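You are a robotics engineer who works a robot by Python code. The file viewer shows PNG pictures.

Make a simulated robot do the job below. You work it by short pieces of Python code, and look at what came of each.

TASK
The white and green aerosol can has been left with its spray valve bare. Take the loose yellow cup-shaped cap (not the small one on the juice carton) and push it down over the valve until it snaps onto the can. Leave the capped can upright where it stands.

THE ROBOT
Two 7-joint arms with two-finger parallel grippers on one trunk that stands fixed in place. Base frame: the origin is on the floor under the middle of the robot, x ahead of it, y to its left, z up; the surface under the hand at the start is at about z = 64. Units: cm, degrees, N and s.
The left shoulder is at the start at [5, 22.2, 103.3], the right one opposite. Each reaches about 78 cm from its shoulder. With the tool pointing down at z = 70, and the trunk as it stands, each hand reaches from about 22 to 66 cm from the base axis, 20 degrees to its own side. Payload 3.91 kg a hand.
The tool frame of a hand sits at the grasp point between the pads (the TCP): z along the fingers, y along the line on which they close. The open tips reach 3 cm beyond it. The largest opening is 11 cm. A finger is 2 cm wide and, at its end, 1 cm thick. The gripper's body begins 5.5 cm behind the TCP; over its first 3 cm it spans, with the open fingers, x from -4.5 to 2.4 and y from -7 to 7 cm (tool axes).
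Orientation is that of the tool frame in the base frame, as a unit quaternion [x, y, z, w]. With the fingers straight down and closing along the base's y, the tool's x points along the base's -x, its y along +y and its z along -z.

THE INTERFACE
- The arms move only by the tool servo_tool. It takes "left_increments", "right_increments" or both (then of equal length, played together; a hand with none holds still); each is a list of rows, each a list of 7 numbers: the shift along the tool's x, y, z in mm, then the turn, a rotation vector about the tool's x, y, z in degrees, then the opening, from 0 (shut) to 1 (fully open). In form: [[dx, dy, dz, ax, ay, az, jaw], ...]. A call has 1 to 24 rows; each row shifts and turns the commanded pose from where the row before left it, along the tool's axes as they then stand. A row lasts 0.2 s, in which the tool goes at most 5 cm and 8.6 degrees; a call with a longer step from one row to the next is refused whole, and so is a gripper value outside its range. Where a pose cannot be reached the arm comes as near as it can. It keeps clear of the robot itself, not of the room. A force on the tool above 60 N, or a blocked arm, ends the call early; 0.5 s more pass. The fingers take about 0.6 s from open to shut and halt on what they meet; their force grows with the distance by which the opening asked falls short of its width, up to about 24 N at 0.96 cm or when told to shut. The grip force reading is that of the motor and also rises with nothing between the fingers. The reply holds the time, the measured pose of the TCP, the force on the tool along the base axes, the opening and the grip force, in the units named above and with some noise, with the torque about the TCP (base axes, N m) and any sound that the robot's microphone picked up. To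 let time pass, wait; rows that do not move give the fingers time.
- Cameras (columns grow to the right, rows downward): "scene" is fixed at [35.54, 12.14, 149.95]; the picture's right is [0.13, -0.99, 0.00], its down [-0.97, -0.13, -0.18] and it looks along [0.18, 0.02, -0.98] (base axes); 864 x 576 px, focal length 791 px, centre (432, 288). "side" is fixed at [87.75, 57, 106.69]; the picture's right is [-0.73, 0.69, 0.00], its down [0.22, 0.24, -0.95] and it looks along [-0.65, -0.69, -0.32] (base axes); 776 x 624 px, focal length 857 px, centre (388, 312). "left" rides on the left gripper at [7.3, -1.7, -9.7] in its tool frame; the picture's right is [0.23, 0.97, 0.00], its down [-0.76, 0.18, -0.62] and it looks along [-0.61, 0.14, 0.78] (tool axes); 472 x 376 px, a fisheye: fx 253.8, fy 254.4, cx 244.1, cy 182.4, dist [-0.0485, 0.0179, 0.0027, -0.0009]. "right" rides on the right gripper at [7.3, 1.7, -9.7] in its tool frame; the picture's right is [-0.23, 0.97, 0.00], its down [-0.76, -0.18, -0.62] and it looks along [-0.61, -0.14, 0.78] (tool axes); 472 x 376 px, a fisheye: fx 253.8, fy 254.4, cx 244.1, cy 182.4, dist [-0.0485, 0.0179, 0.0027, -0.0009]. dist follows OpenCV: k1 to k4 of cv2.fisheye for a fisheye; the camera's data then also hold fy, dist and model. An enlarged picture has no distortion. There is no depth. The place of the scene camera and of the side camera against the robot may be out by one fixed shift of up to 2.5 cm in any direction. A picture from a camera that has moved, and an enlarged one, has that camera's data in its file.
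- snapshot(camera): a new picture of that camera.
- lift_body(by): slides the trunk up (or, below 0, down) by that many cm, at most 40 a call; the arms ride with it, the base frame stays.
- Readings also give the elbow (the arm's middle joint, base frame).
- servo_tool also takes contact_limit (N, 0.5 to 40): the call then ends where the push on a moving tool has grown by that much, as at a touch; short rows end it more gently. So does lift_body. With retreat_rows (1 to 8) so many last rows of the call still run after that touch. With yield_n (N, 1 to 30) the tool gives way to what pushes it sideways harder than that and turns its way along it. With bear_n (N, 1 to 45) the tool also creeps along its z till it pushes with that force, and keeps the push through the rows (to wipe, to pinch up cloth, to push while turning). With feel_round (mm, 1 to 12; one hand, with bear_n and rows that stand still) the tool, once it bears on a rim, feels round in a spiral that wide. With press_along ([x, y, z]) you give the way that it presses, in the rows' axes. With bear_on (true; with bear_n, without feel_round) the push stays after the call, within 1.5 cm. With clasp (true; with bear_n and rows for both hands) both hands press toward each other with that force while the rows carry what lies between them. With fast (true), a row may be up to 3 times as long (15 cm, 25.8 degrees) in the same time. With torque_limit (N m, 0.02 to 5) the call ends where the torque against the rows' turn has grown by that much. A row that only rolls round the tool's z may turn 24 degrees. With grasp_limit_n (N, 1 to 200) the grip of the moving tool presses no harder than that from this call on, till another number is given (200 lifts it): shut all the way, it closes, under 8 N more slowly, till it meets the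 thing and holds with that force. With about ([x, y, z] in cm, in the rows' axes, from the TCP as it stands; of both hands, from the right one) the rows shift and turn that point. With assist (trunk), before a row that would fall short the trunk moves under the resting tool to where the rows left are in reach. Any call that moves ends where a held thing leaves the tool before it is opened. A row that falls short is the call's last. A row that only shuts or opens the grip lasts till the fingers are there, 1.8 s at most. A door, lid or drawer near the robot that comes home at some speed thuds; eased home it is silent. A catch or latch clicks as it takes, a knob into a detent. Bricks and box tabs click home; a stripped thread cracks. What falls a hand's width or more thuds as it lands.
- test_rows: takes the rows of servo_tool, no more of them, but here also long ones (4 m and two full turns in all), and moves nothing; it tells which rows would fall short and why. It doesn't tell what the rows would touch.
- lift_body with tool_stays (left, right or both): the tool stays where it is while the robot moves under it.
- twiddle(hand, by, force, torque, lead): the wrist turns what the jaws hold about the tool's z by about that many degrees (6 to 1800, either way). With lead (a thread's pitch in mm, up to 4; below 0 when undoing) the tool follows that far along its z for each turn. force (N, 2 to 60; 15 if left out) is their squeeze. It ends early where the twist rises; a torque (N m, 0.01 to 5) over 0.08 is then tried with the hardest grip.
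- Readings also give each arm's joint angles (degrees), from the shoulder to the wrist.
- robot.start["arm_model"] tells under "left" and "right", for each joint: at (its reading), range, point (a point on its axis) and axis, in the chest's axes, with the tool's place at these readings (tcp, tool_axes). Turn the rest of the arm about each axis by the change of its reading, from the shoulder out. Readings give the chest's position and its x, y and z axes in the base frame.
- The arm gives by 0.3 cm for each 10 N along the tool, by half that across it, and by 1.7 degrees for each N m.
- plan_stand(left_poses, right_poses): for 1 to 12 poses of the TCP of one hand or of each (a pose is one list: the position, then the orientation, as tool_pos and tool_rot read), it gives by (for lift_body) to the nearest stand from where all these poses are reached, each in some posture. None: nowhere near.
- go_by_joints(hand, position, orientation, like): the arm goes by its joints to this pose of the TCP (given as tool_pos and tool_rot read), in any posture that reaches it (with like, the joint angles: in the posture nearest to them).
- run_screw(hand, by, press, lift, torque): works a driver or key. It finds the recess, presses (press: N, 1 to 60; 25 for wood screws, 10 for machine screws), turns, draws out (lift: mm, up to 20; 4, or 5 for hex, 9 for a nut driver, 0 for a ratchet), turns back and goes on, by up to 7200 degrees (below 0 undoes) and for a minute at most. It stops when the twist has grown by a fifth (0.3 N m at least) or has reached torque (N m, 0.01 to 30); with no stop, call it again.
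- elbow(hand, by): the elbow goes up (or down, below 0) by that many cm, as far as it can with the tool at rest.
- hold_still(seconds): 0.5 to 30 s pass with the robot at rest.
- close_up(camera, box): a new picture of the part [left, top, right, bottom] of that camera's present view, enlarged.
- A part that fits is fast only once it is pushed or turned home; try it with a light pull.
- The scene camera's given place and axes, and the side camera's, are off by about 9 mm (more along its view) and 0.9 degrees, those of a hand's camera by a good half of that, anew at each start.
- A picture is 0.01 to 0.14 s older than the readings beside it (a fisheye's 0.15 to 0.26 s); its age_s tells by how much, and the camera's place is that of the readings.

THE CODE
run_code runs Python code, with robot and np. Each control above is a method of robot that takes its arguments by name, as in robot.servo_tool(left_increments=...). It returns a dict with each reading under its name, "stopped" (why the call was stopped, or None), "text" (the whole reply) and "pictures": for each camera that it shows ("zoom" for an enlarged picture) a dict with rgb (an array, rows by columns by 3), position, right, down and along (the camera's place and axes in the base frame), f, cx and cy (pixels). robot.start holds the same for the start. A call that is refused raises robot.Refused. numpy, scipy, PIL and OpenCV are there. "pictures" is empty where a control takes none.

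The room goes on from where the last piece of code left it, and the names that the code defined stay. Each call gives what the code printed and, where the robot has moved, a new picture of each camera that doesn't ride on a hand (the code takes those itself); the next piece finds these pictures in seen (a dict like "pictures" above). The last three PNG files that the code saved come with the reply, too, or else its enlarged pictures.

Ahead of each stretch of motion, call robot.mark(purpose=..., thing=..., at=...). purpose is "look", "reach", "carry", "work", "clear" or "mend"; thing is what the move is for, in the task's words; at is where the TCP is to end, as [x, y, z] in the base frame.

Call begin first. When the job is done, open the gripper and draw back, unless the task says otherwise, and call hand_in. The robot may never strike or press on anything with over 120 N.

Request:
begin()

```text
The code runs in /workdir/runs/start0.
time_s: 0.0
left_tool_pos: [46.22, 31.45, 94.71]
left_tool_rot: [-0.001, 1.0, 0.0, 0.0]
left_contact_force: [-0.4, -0.1, -1.0]
left_moment: [-0.02, -0.01, 0.0]
left_grip_width: 11.01
left_grasp_force: 0.1
left_joint angles: [81.5, 53.7, -58.1, 92.3, -94.5, 115.2, -143.9]
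left_elbow: [23.72, 45.07, 101.73]
right_tool_pos: [46.35, -4.62, 95.77]
right_tool_rot: [0.0, 1.0, 0.0, -0.001]
right_contact_force: [-0.3, 0.2, 1.0]
right_moment: [0.01, -0.01, -0.01]
right_grip_width: 10.99
right_grasp_force: 0.0
right_joint angles: [94.0, 17.2, -73.8, 83.7, -88.0, 107.6, -112.6]
right_elbow: [33.99, -29.24, 105.81]
trunk travel left (down, up): [-27.5, 20.7]
chest position: [-0.0, 0.01, 103.3]
chest axes: [[1.0, -0.0002, 0.0], [0.0002, 1.0, 0.0], [0.0, 0.0, 1.0]]
at 0 s; pictures: scene, side
```

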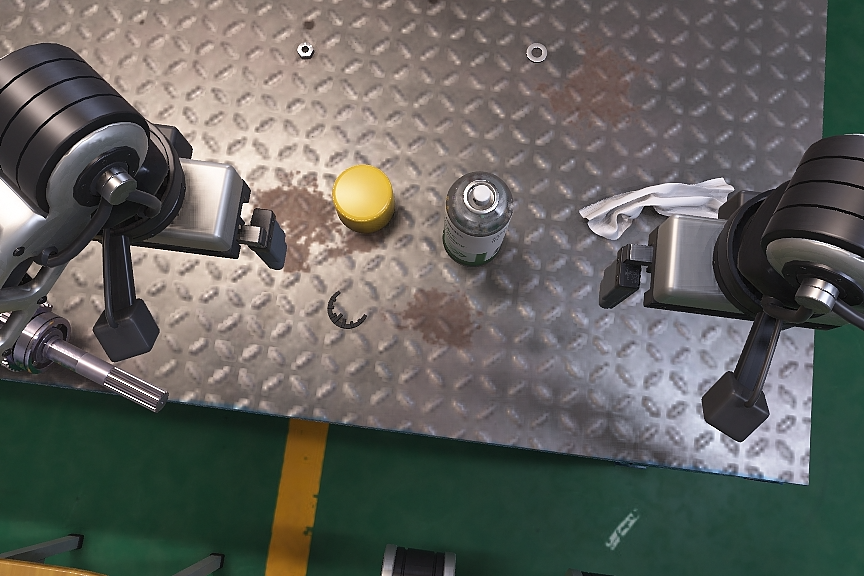

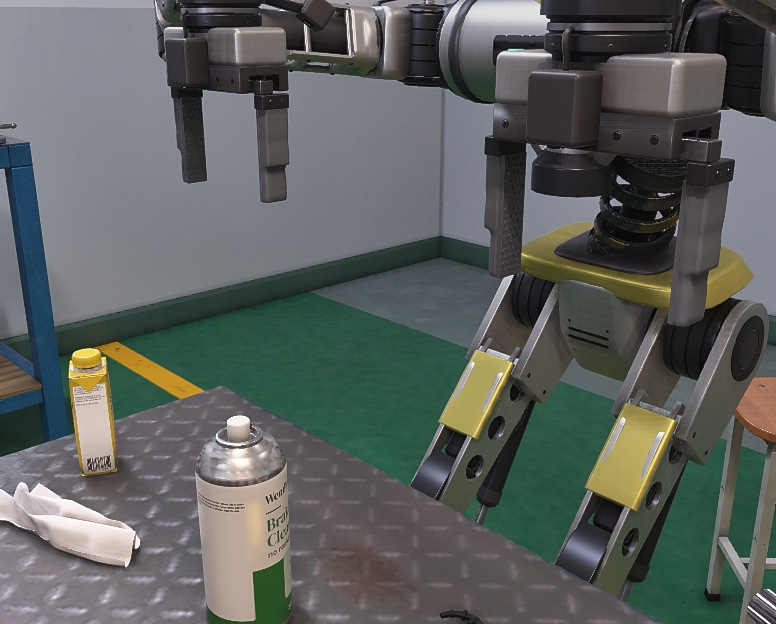

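```python
from PIL import Image
import json
print(robot.start.keys())
for k,v in robot.start['pictures'].items():
    print(k,{a:b for a,b in v.items() if a!='rgb'})
print(robot.start['arm_model'])
z1=robot.close_up(camera='scene',box=[320,140,540,290])
z2=robot.close_up(camera='side',box=[140,400,340,624])
L=robot.snapshot(camera='left'); R=robot.snapshot(camera='right')
print(z1['text']);print(L['text'])
def save(r,k,n): Image.fromarray(r['pictures'][k]['rgb']).save(n)
save(z1,'zoom','z1.png');save(z2,'zoom','z2.png')
Image.fromarray(np.hstack([L['pictures']['left']['rgb'],R['pictures']['right']['rgb']])).resize((1888,752)).save('LR.png')
for r in (z1,z2,L,R):
    for k,v in r['pictures'].items(): print(k,v['rgb'].shape,{a:b for a,b in v.items() if a!='rgb'})
```

```text
dict_keys(['stopped', 'text', 'time_s', 'left_tool_pos', 'left_tool_rot', 'left_contact_force', 'left_moment', 'left_grip_width', 'left_grasp_force', 'left_joint angles', 'left_elbow', 'right_tool_pos', 'right_tool_rot', 'right_contact_force', 'right_moment', 'right_grip_width', 'right_grasp_force', 'right_joint angles', 'right_elbow', 'trunk travel left (down, up)', 'chest position', 'chest axes', 'pictures', 'arm_model'])
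scene {'position': array([ 35.54,  12.14, 149.95]), 'right': array([ 0.1301, -0.9915,  0.    ]), 'down': array([-0.9748, -0.1279, -0.1827]), 'along': array([ 0.1812,  0.0238, -0.9832]), 'f': 791.3, 'cx': 432.0, 'cy': 288.0, 'age_s': 0.014}
right {'position': array([ 39.07,  -2.96, 105.43]), 'right': array([2.269e-01, 9.740e-01, 9.000e-04]), 'down': array([ 0.7615, -0.1779,  0.6233]), 'along': array([ 0.6072, -0.1408, -0.7819]), 'f': 253.8, 'cx': 244.1, 'cy': 182.4, 'fy': 254.4, 'dist': array([-0.0485,  0.0179,  0.0027, -0.0009]), 'model': 'fisheye', 'age_s': 0.228}
left {'position': array([ 38.91,  29.6 , 104.5 ]), 'right': array([-2.289e-01,  9.734e-01, -4.000e-04]), 'down': array([0.7614, 0.1793, 0.6231]), 'along': array([ 0.6065,  0.1424, -0.7822]), 'f': 253.8, 'cx': 244.1, 'cy': 182.4, 'fy': 254.4, 'dist': array([-0.0485,  0.0179,  0.0027, -0.0009]), 'model': 'fisheye', 'age_s': 0.218}
side {'position': array([ 87.75,  57.  , 106.69]), 'right': array([-0.7286,  0.685 ,  0.    ]), 'down': array([ 0.2213,  0.2354, -0.9464]), 'along': array([-0.6483, -0.6895, -0.3231]), 'f': 856.6, 'cx': 388.0, 'cy': 312.0, 'age_s': 0.04}
{'left': {'at': [81.53, 53.74, -58.08, 92.27, -94.45, 115.16, -143.87], 'range': [[-66.0, 170.0], [-23.0, 147.0], [-147.0, 147.0], [2.0, 144.0], [-164.0, 164.0], [-115.0, 115.0], [-172.0, 172.0]], 'point': [[5.0, 15.78, 0.0], [5.0, 22.22, 0.0], [10.22, 29.42, -0.78], [23.92, 45.22, -1.75], [31.89, 41.87, 2.03], [46.2, 31.42, 10.36], [46.2, 31.42, 4.86]], 'axis': [[0.0, -1.0, 0.0], [0.1472, 0.0, 0.9891], [-0.585, -0.8063, 0.0871], [0.2967, -0.3127, -0.9023], [-0.731, 0.5337, -0.4253], [0.5896, 0.8077, 0.0], [-0.0001, 0.0001, 1.0]], 'slides': [False, False, False, False, False, False, False], 'tcp': [46.2, 31.42, -8.64], 'tool_axes': [[-1.0, 0.0001, -0.0001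], [0.0001, 1.0, -0.0001], [0.0001, -0.0001, -1.0]]}, 'right': {'at': [94.01, 17.16, -73.84, 83.65, -87.99, 107.64, -112.62], 'range': [[-66.0, 170.0], [-23.0, 147.0], [-147.0, 147.0], [2.0, 144.0], [-164.0, 164.0], [-115.0, 115.0], [-172.0, 172.0]], 'point': [[5.0, -15.78, 0.0], [5.0, -22.22, 0.0], [13.51, -24.86, 0.6], [33.89, -29.17, 2.58], [39.11, -21.85, 5.44], [46.3, -4.63, 11.37], [46.3, -4.63, 5.87]], 'axis': [[0.0, -1.0, 0.0], [0.0698, 0.0, -0.9976], [0.9532, -0.295, 0.0667], [-0.149, -0.2659, 0.9524], [0.367, 0.8795, 0.303], [-0.9229, 0.3851, 0.0], [0.0, 0.0, -1.0]], 'slides': [False, False, False, False, False, False, False], 'tcp': [46.3, -4.63, -7.63], 'tool_axes': [[-1.0, 0.0006, 0.0], [0.0006, 1.0, 0.0], [0.0, 0.0, -1.0]]}}
3.84 times; it has an f, cx and cy of its own
taken
zoom (576, 864, 3) {'position': array([ 35.54,  12.14, 149.95]), 'right': array([ 0.1301, -0.9915,  0.    ]), 'down': array([-0.9748, -0.1279, -0.1827]), 'along': array([ 0.1812,  0.0238, -0.9832]), 'f': 3038.5, 'cx': 439.7, 'cy': 568.3, 'age_s': 0.014}
zoom (624, 776, 3) {'position': array([ 87.75,  57.  , 106.69]), 'right': array([-0.7286,  0.685 ,  0.    ]), 'down': array([ 0.2213,  0.2354, -0.9464]), 'along': array([-0.6483, -0.6895, -0.3231]), 'f': 2386.3, 'cx': 800.3, 'cy': -245.1, 'age_s': 0.04}
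left (376, 472, 3) {'position': array([ 38.91,  29.6 , 104.5 ]), 'right': array([-2.289e-01,  9.734e-01, -4.000e-04]), 'down': array([0.7614, 0.1793, 0.6231]), 'along': array([ 0.6065,  0.1424, -0.7822]), 'f': 253.8, 'cx': 244.1, 'cy': 182.4, 'fy': 254.4, 'dist': array([-0.0485,  0.0179,  0.0027, -0.0009]), 'model': 'fisheye', 'age_s': 0.218}
right (376, 472, 3) {'position': array([ 39.07,  -2.96, 105.43]), 'right': array([2.269e-01, 9.740e-01, 9.000e-04]), 'down': array([ 0.7615, -0.1779,  0.6233]), 'along': array([ 0.6072, -0.1408, -0.7819]), 'f': 253.8, 'cx': 244.1, 'cy': 182.4, 'fy': 254.4, 'dist': array([-0.0485,  0.0179,  0.0027, -0.0009]), 'model': 'fisheye', 'age_s': 0.228}
at 0 s; pictures: z1.png, z2.png, LR.png
```

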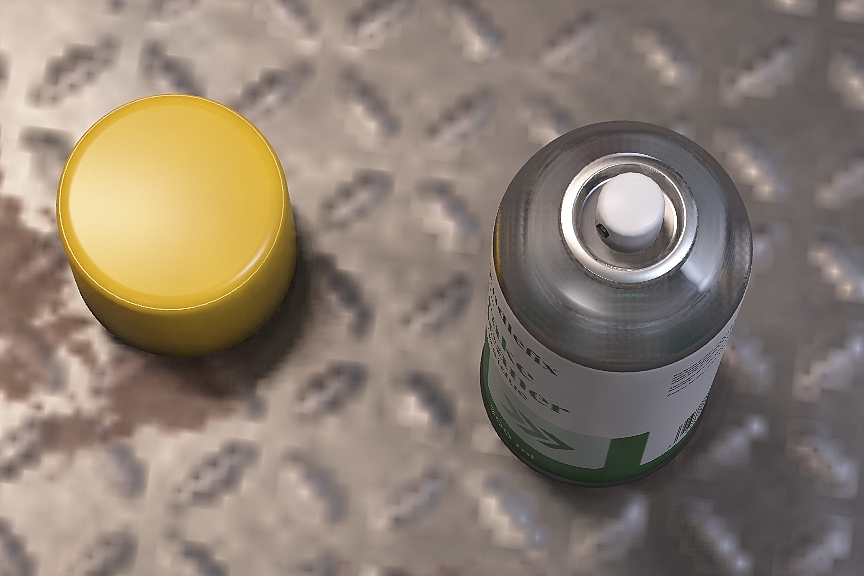

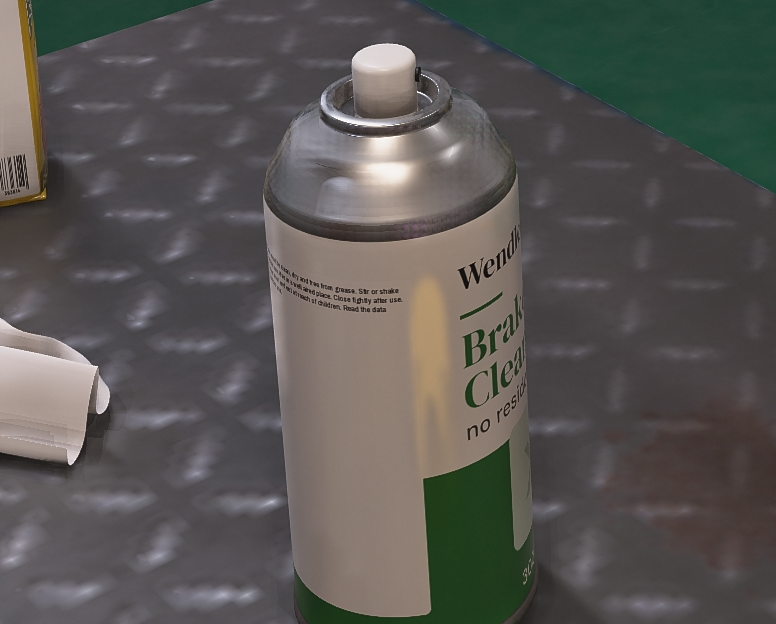

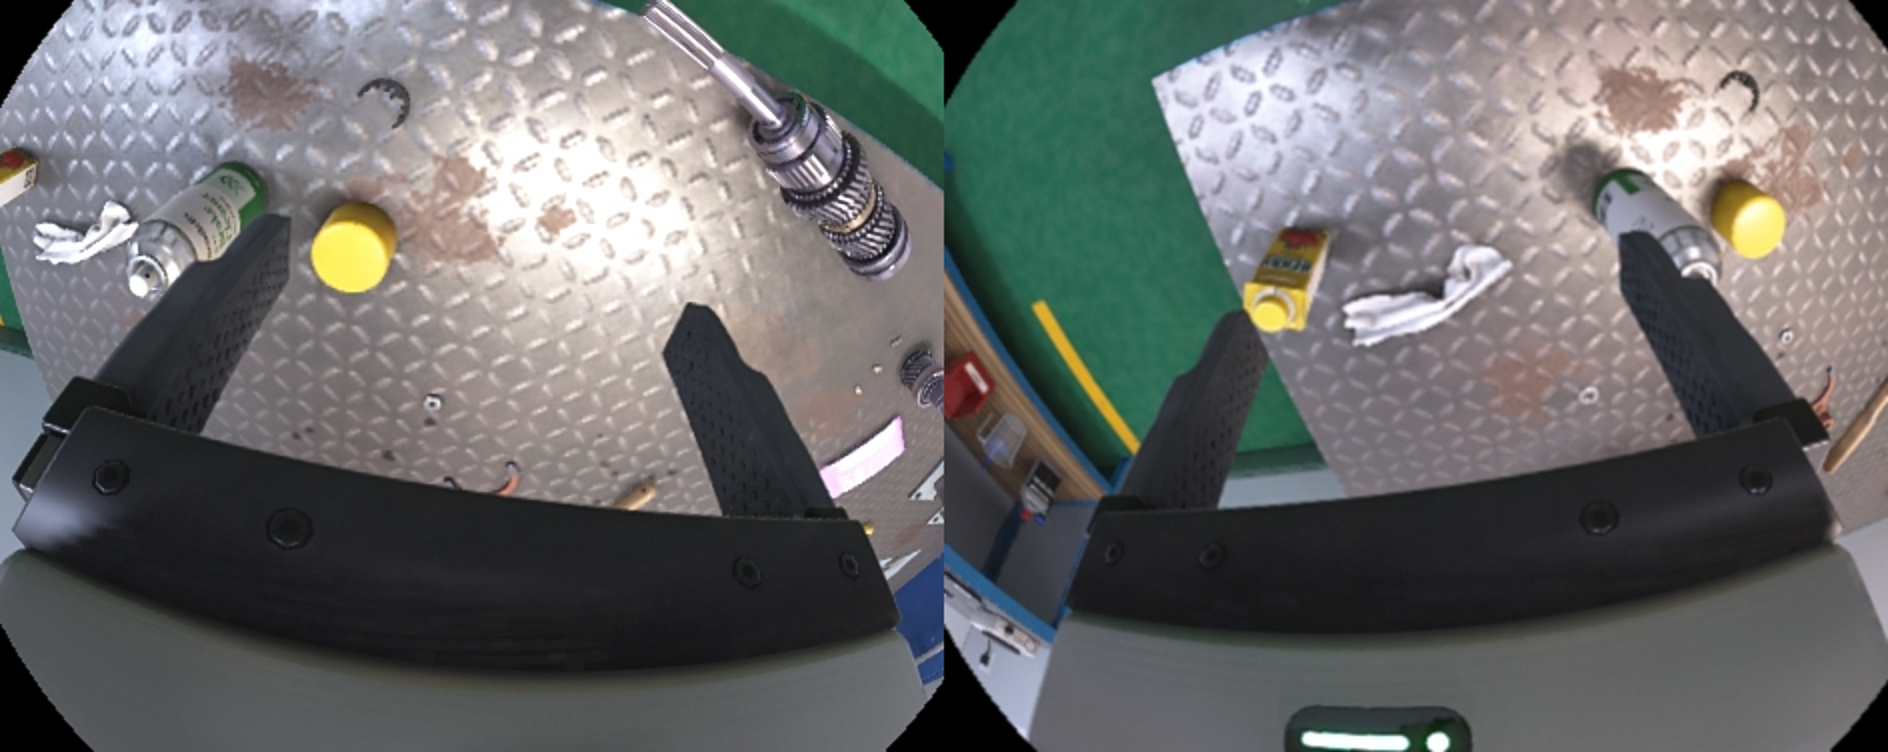

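```python
import cv2
from scipy.spatial.transform import Rotation as Rot
def ray(p,u,v):
    if p.get('model')=='fisheye':
        K=np.array([[p['f'],0,p['cx']],[0,p['fy'],p['cy']],[0,0,1]])
        x,y=cv2.fisheye.undistortPoints(np.array([[[u,v]]],float),K,np.array(p['dist'],float))[0,0]
    else:
        x=(u-p['cx'])/p['f'];y=(v-p['cy'])/p.get('fy',p['f'])
    d=p['along']+x*p['right']+y*p['down']
    return np.array(p['position'],float),d/np.linalg.norm(d)
def proj(p,P):
    P=np.atleast_2d(P)-p['position']
    c=np.stack([P@p['right'],P@p['down'],P@p['along']],1)
    if p.get('model')=='fisheye':
        K=np.array([[p['f'],0,p['cx']],[0,p['fy'],p['cy']],[0,0,1]])
        return cv2.fisheye.distortPoints((c[:,:2]/c[:,2:])[None],K,np.array(p['dist'],float))[0]
    return np.stack([p['cx']+p['f']*c[:,0]/c[:,2],p['cy']+p.get('fy',p['f'])*c[:,1]/c[:,2]],1)
def onz(p,u,v,z):
    o,d=ray(p,u,v);return o+d*(z-o[2])/d[2]
def tri(rs):
    A=np.zeros((3,3));b=np.zeros(3)
    for o,d in rs:
        M=np.eye(3)-np.outer(d,d);A+=M;b+=M@o
    X=np.linalg.solve(A,b)
    return X,[float(np.linalg.norm(np.cross(X-o,d))) for o,d in rs]
Z1=z1['pictures']['zoom'];Z2=z2['pictures']['zoom']
print(tri([ray(Z1,632,202),ray(Z2,384,57)]))
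zl=robot.close_up(camera='left',box=[45,65,215,165]);ZL=zl['pictures']['zoom']
zr=robot.close_up(camera='right',box=[305,70,435,170]);ZR=zr['pictures']['zoom']
save(zl,'zoom','zl.png');save(zr,'zoom','zr.png')
for v in (ZL,ZR): print(v['rgb'].shape,{a:b for a,b in v.items() if a!='rgb'})
```

```text
(array([58.00656771, 10.32004029, 80.05080049]), [0.1747078682844485, 0.17470786828444304])
(472, 472, 3) {'position': array([ 38.91,  29.6 , 104.5 ]), 'right': array([-2.289e-01,  9.734e-01, -4.000e-04]), 'down': array([0.7614, 0.1793, 0.6231]), 'along': array([ 0.6065,  0.1424, -0.7822]), 'f': 447.6, 'cx': 523.6, 'cy': 405.3, 'age_s': 0.218}
(472, 472, 3) {'position': array([ 39.07,  -2.96, 105.43]), 'right': array([2.269e-01, 9.740e-01, 9.000e-04]), 'down': array([ 0.7615, -0.1779,  0.6233]), 'along': array([ 0.6072, -0.1408, -0.7819]), 'f': 566.9, 'cx': -139.4, 'cy': 429.4, 'age_s': 0.228}
at 0 s; pictures: zl.png, zr.png
```

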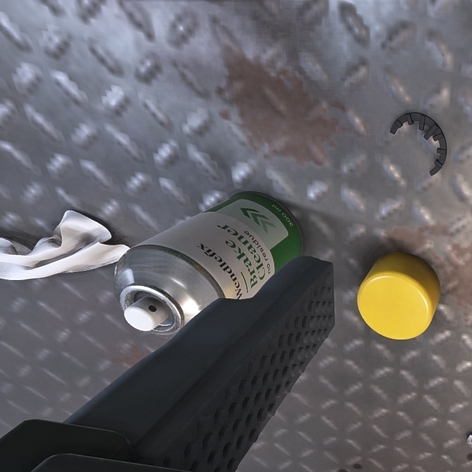

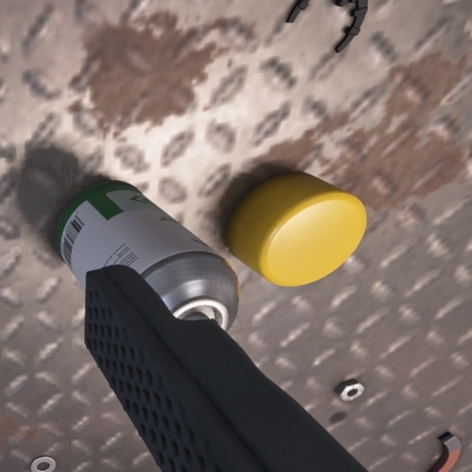

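```python
S=robot.start['pictures']['scene'];SD=robot.start['pictures']['side']
PL=L['pictures']['left'];PR=R['pictures']['right']
print('cap top LR',tri([ray(ZL,396,304),ray(ZR,315,240)]))
print('cap top L+S',tri([ray(ZL,396,304),ray(Z1,175,201)]))
print('cap top R+S',tri([ray(ZR,315,240),ray(Z1,175,201)]))
print('nut LR',tri([ray(PL,433/2,403/2),ray(ZR,350,392)]))
print('nut LS',tri([ray(PL,433/2,403/2),ray(S,305,50)]))
print('nut RS',tri([ray(ZR,350,392),ray(S,305,50)]))
print('button L S',tri([ray(ZL,140,317),ray(Z1,632,202)]))
print('button L side',tri([ray(ZL,140,317),ray(Z2,384,57)]))
print('juice cap', tri([ray(PR,(1272-944)/2,316/2),ray(SD,86,355)]))
# fingertips
for nm,p,y in (('left',robot.start['left_tool_pos'],0),('right',robot.start['right_tool_pos'],0)):
    p=np.array(p)
    for s in (-1,1):
        pts=[p+[dx,s*yy,-3] for dx in(-1,1) for yy in (5.5,6.5)]
        print(nm,s,'side',proj(SD,pts).round(1).tolist(),'scene',proj(S,pts).round(1).tolist())
a=robot.close_up(camera='side',box=[150,60,330,230]);save(a,'zoom','a.png');A1=a['pictures']['zoom']
a=robot.close_up(camera='side',box=[460,130,760,350]);save(a,'zoom','b.png');A2=a['pictures']['zoom']
a=robot.close_up(camera='scene',box=[200,180,680,330]);save(a,'zoom','c.png');A3=a['pictures']['zoom']
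```

```text
cap top LR (array([58.51107249, 22.79261317, 68.86184768]), [0.28097200842209163, 0.2809720084220612])
cap top L+S (array([60.00502958, 22.68033559, 66.52741704]), [0.5948825321881475, 0.5948825321881539])
cap top R+S (array([59.42142887, 22.93027751, 68.6541743 ]), [0.4699081993776603, 0.46990819937767453])
nut LR (array([76.30473853, 32.27831123, 64.68673138]), [0.05134875344730491, 0.05134875344730856])
nut LS (array([77.79818388, 32.59556451, 63.19705566]), [0.2469458734706163, 0.2469458734706271])
nut RS (array([77.24100214, 32.76197797, 64.06039098]), [0.28288691560806994, 0.2828869156080674])
button L S (array([57.21643303, 10.13680309, 80.09062586]), [0.6722995036273187, 0.6722995036273319])
button L side (array([57.28231062,  9.0747004 , 79.24464235]), [0.1901726408284642, 0.19017264082845428])
juice cap (array([ 55.76777435, -19.14143061,  75.52910301]), [0.5753408249878352, 0.575340824987824])
left -1 side [[542.7, 271.5], [529.9, 268.3], [522.7, 277.7], [510.0, 274.4]] scene [[266.2, 280.5], [279.4, 282.2], [270.7, 254.7], [283.8, 256.4]]
left 1 side [[707.6, 312.8], [725.4, 317.3], [689.1, 321.3], [707.0, 326.0]] scene [[122.2, 261.9], [109.1, 260.2], [127.5, 236.3], [114.5, 234.6]]
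right -1 side [[222.9, 180.6], [216.9, 179.2], [203.9, 183.3], [198.0, 181.8]] scene [[753.5, 339.4], [767.3, 341.2], [755.0, 312.4], [768.7, 314.1]]
right 1 side [[296.5, 197.8], [304.0, 199.6], [276.8, 201.2], [284.2, 203.0]] scene [[602.5, 319.9], [588.9, 318.1], [605.0, 293.1], [591.4, 291.4]]
at 0 s; pictures: a.png, b.png, c.png
```

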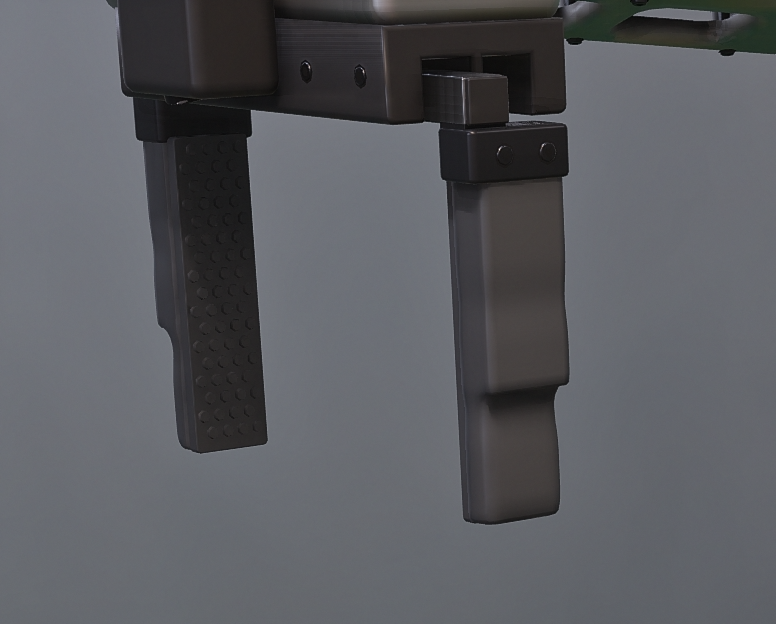

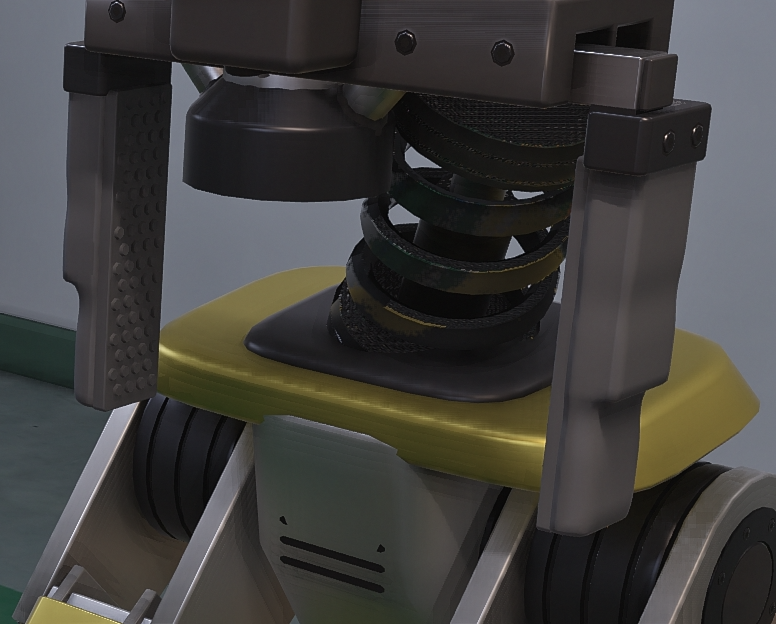

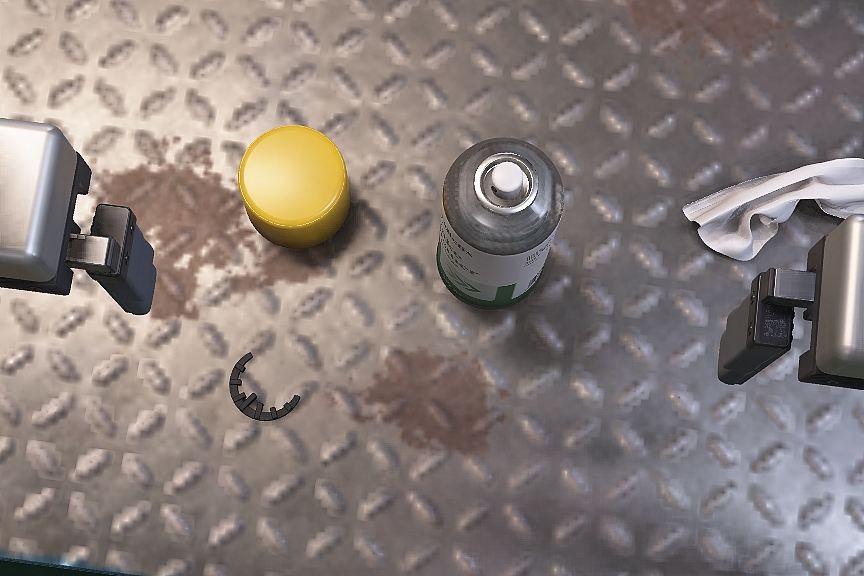

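```python
def cu(cam,box,name=None,scale=1):
    r=robot.close_up(camera=cam,box=box);p=r['pictures']['zoom']
    if name:
        im=Image.fromarray(p['rgb'])
        if scale!=1: im=im.resize((int(im.width*scale),int(im.height*scale)),Image.BICUBIC)
        im.save(name)
    return p
def bright(p,g=0.55): return (255*(p['rgb']/255.)**g).astype(np.uint8)
def tile(ps,name,g=0.6,scale=1,cols=2):
    ims=[bright(p,g) for p in ps]
    rows=[np.hstack(ims[i:i+cols]) for i in range(0,len(ims),cols)]
    im=Image.fromarray(np.vstack(rows))
    im.resize((int(im.width*scale),int(im.height*scale)),Image.BICUBIC).save(name)
FL1=cu('left',[95,85,165,155]);FL2=cu('left',[315,135,385,205])
FR1=cu('right',[110,135,180,205]);FR2=cu('right',[320,95,390,165])
tile([FL1,FL2,FR1,FR2],'a.png')
SF1=cu('scene',[200,190,344,286]);SF2=cu('scene',[560,230,704,326])
tile([SF1,SF2],'b.png',cols=1)
```

```text
at 0 s; pictures: a.png, b.png
```

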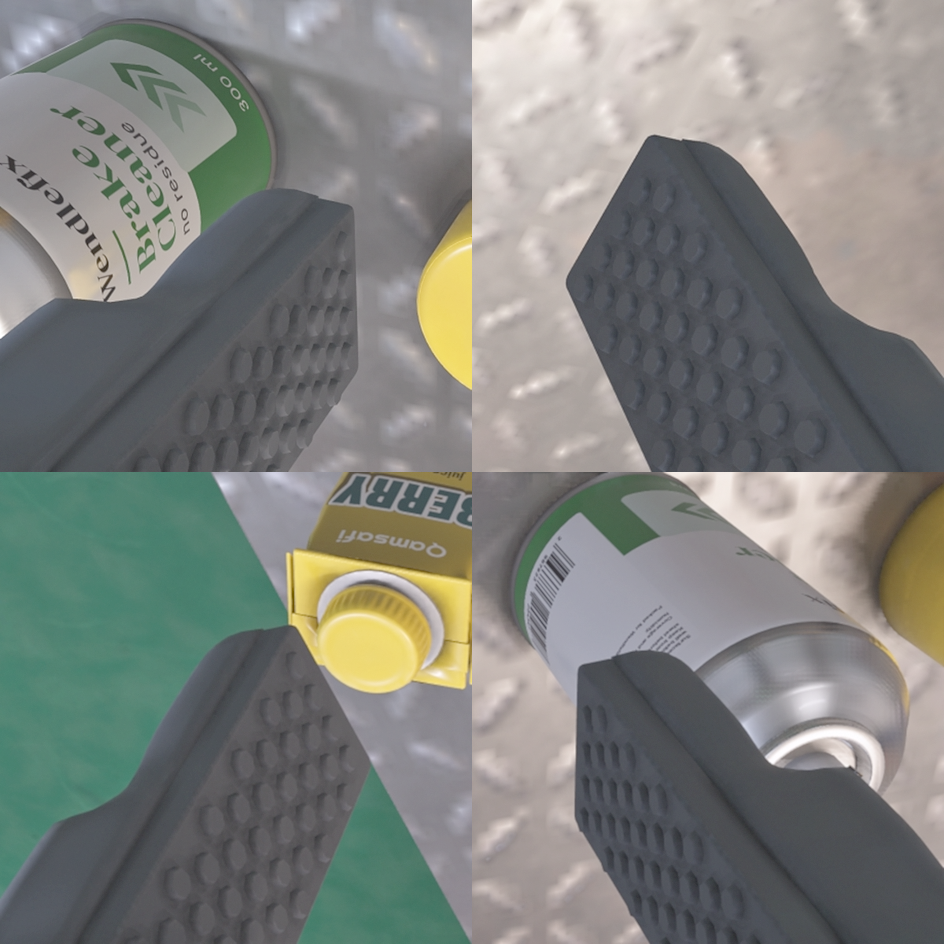

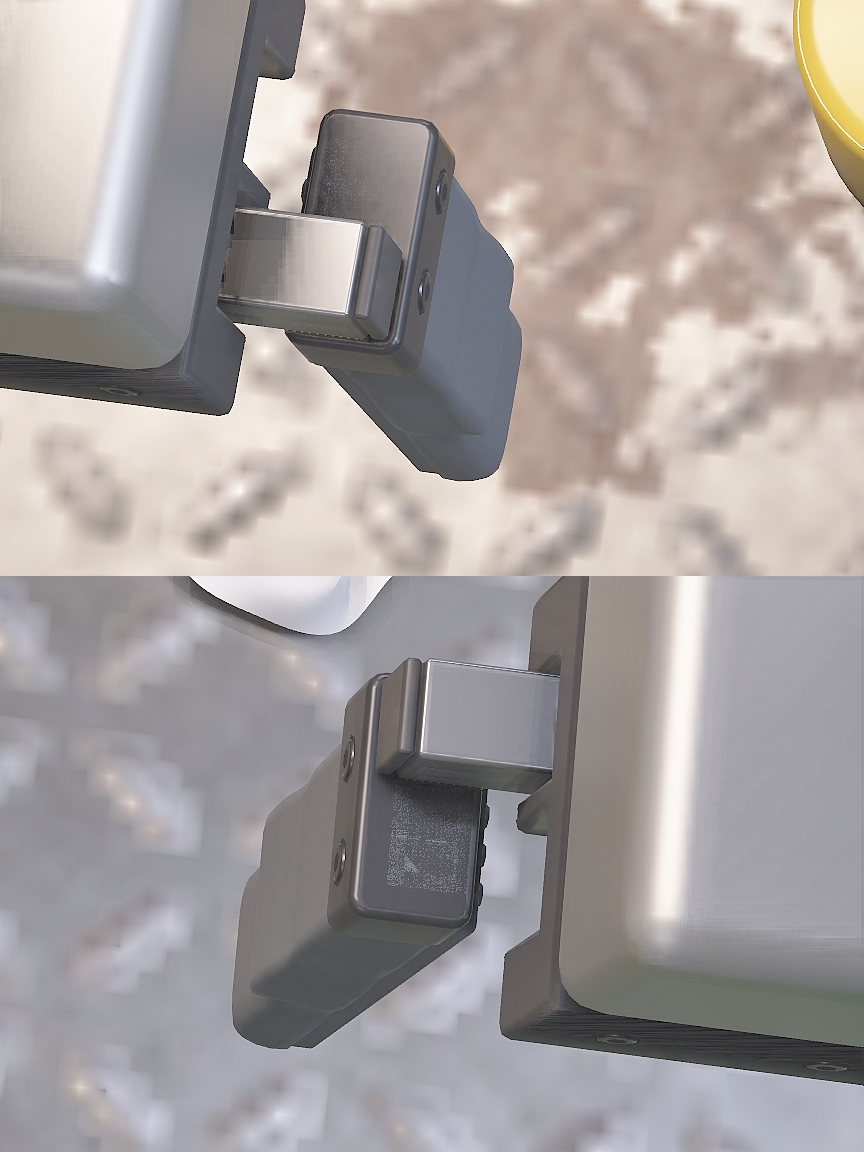

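```python
TL1=cu('left',[165,25,220,80]);TL2=cu('left',[190,175,245,230]);TL3=cu('left',[45,105,105,165]);TL4=cu('left',[145,92,205,152])
tile([TL1,TL2,TL3,TL4],'a.png',g=0.9)
TR1=cu('right',[372,20,422,70]);TR2=cu('right',[396,145,446,195]);TR3=cu('right',[298,173,348,223]);TR4=cu('right',[375,82,430,137])
tile([TR1,TR2,TR3,TR4],'b.png',g=0.9)
TS1=cu('scene',[280,265,424,361]);TS2=cu('scene',[240,5,384,101]);TS3=cu('scene',[470,5,614,101]);TS4=cu('scene',[292,150,436,246])
tile([TS1,TS2,TS3,TS4],'c.png',g=0.9)
```

```text
at 0 s; pictures: a.png, b.png, c.png
```

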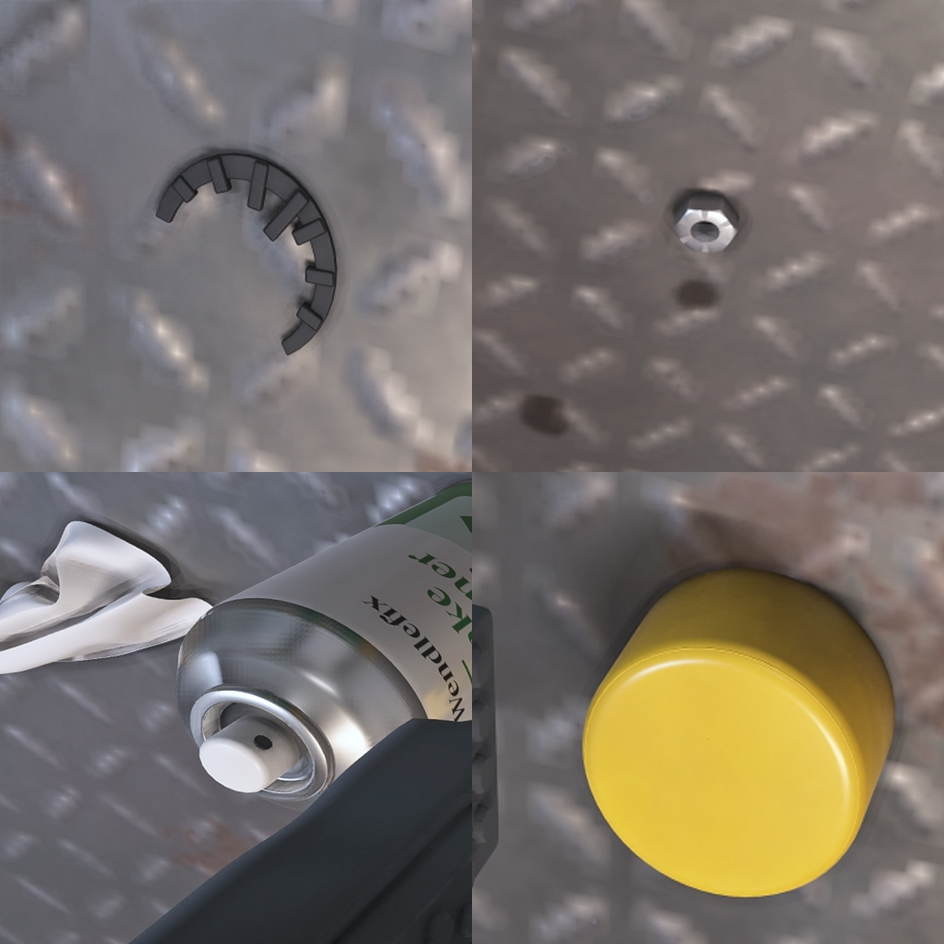

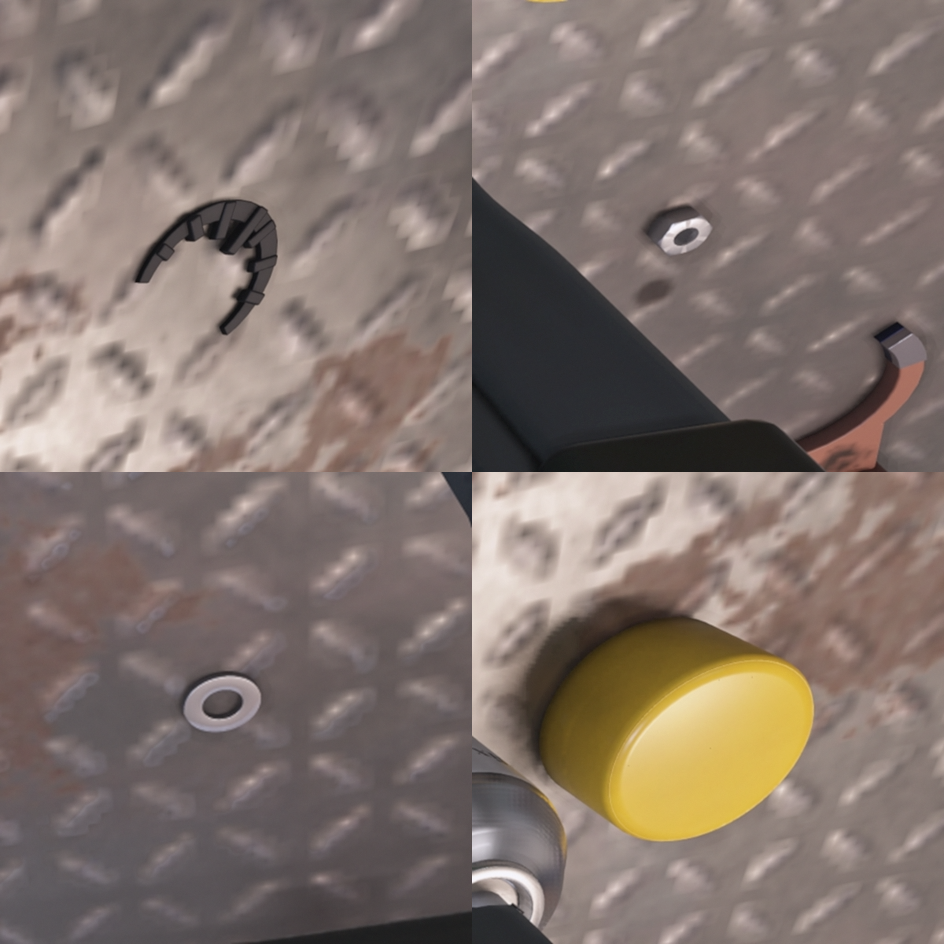

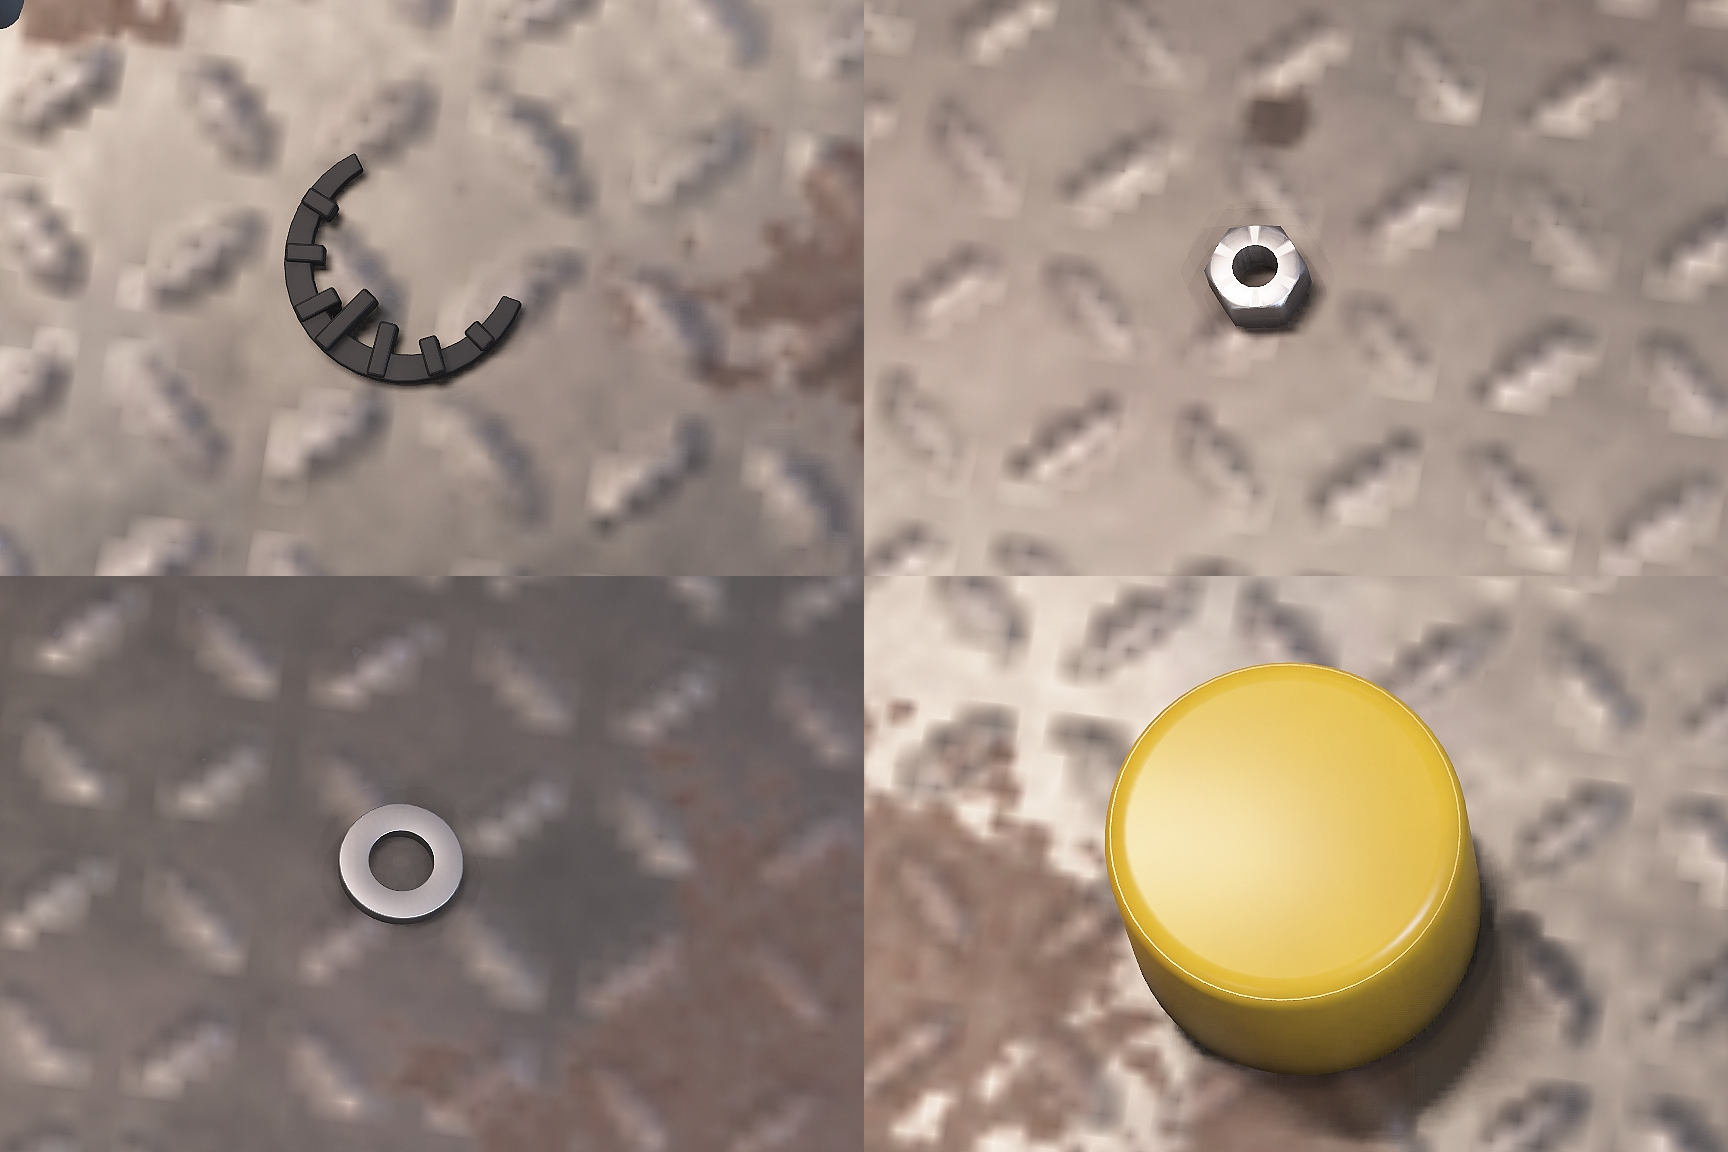

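```python
TD1=cu('side',[400,520,529,624]);TD2=cu('side',[30,320,159,424]);TD3=cu('side',[175,395,304,499]);TD4=cu('side',[160,340,289,444])
tile([TD1,TD2,TD3,TD4],'a.png',g=0.7)
TS5=cu('scene',[720,420,864,516]);TS6=cu('scene',[410,160,554,256])
tile([TS5,TS6],'b.png',g=0.8)
TR5=cu('right',[80,15,130,65]);TR6=cu('right',[140,130,190,180])
tile([TR5,TR6],'c.png',g=0.9)
```

```text
at 0 s; pictures: a.png, b.png, c.png
```

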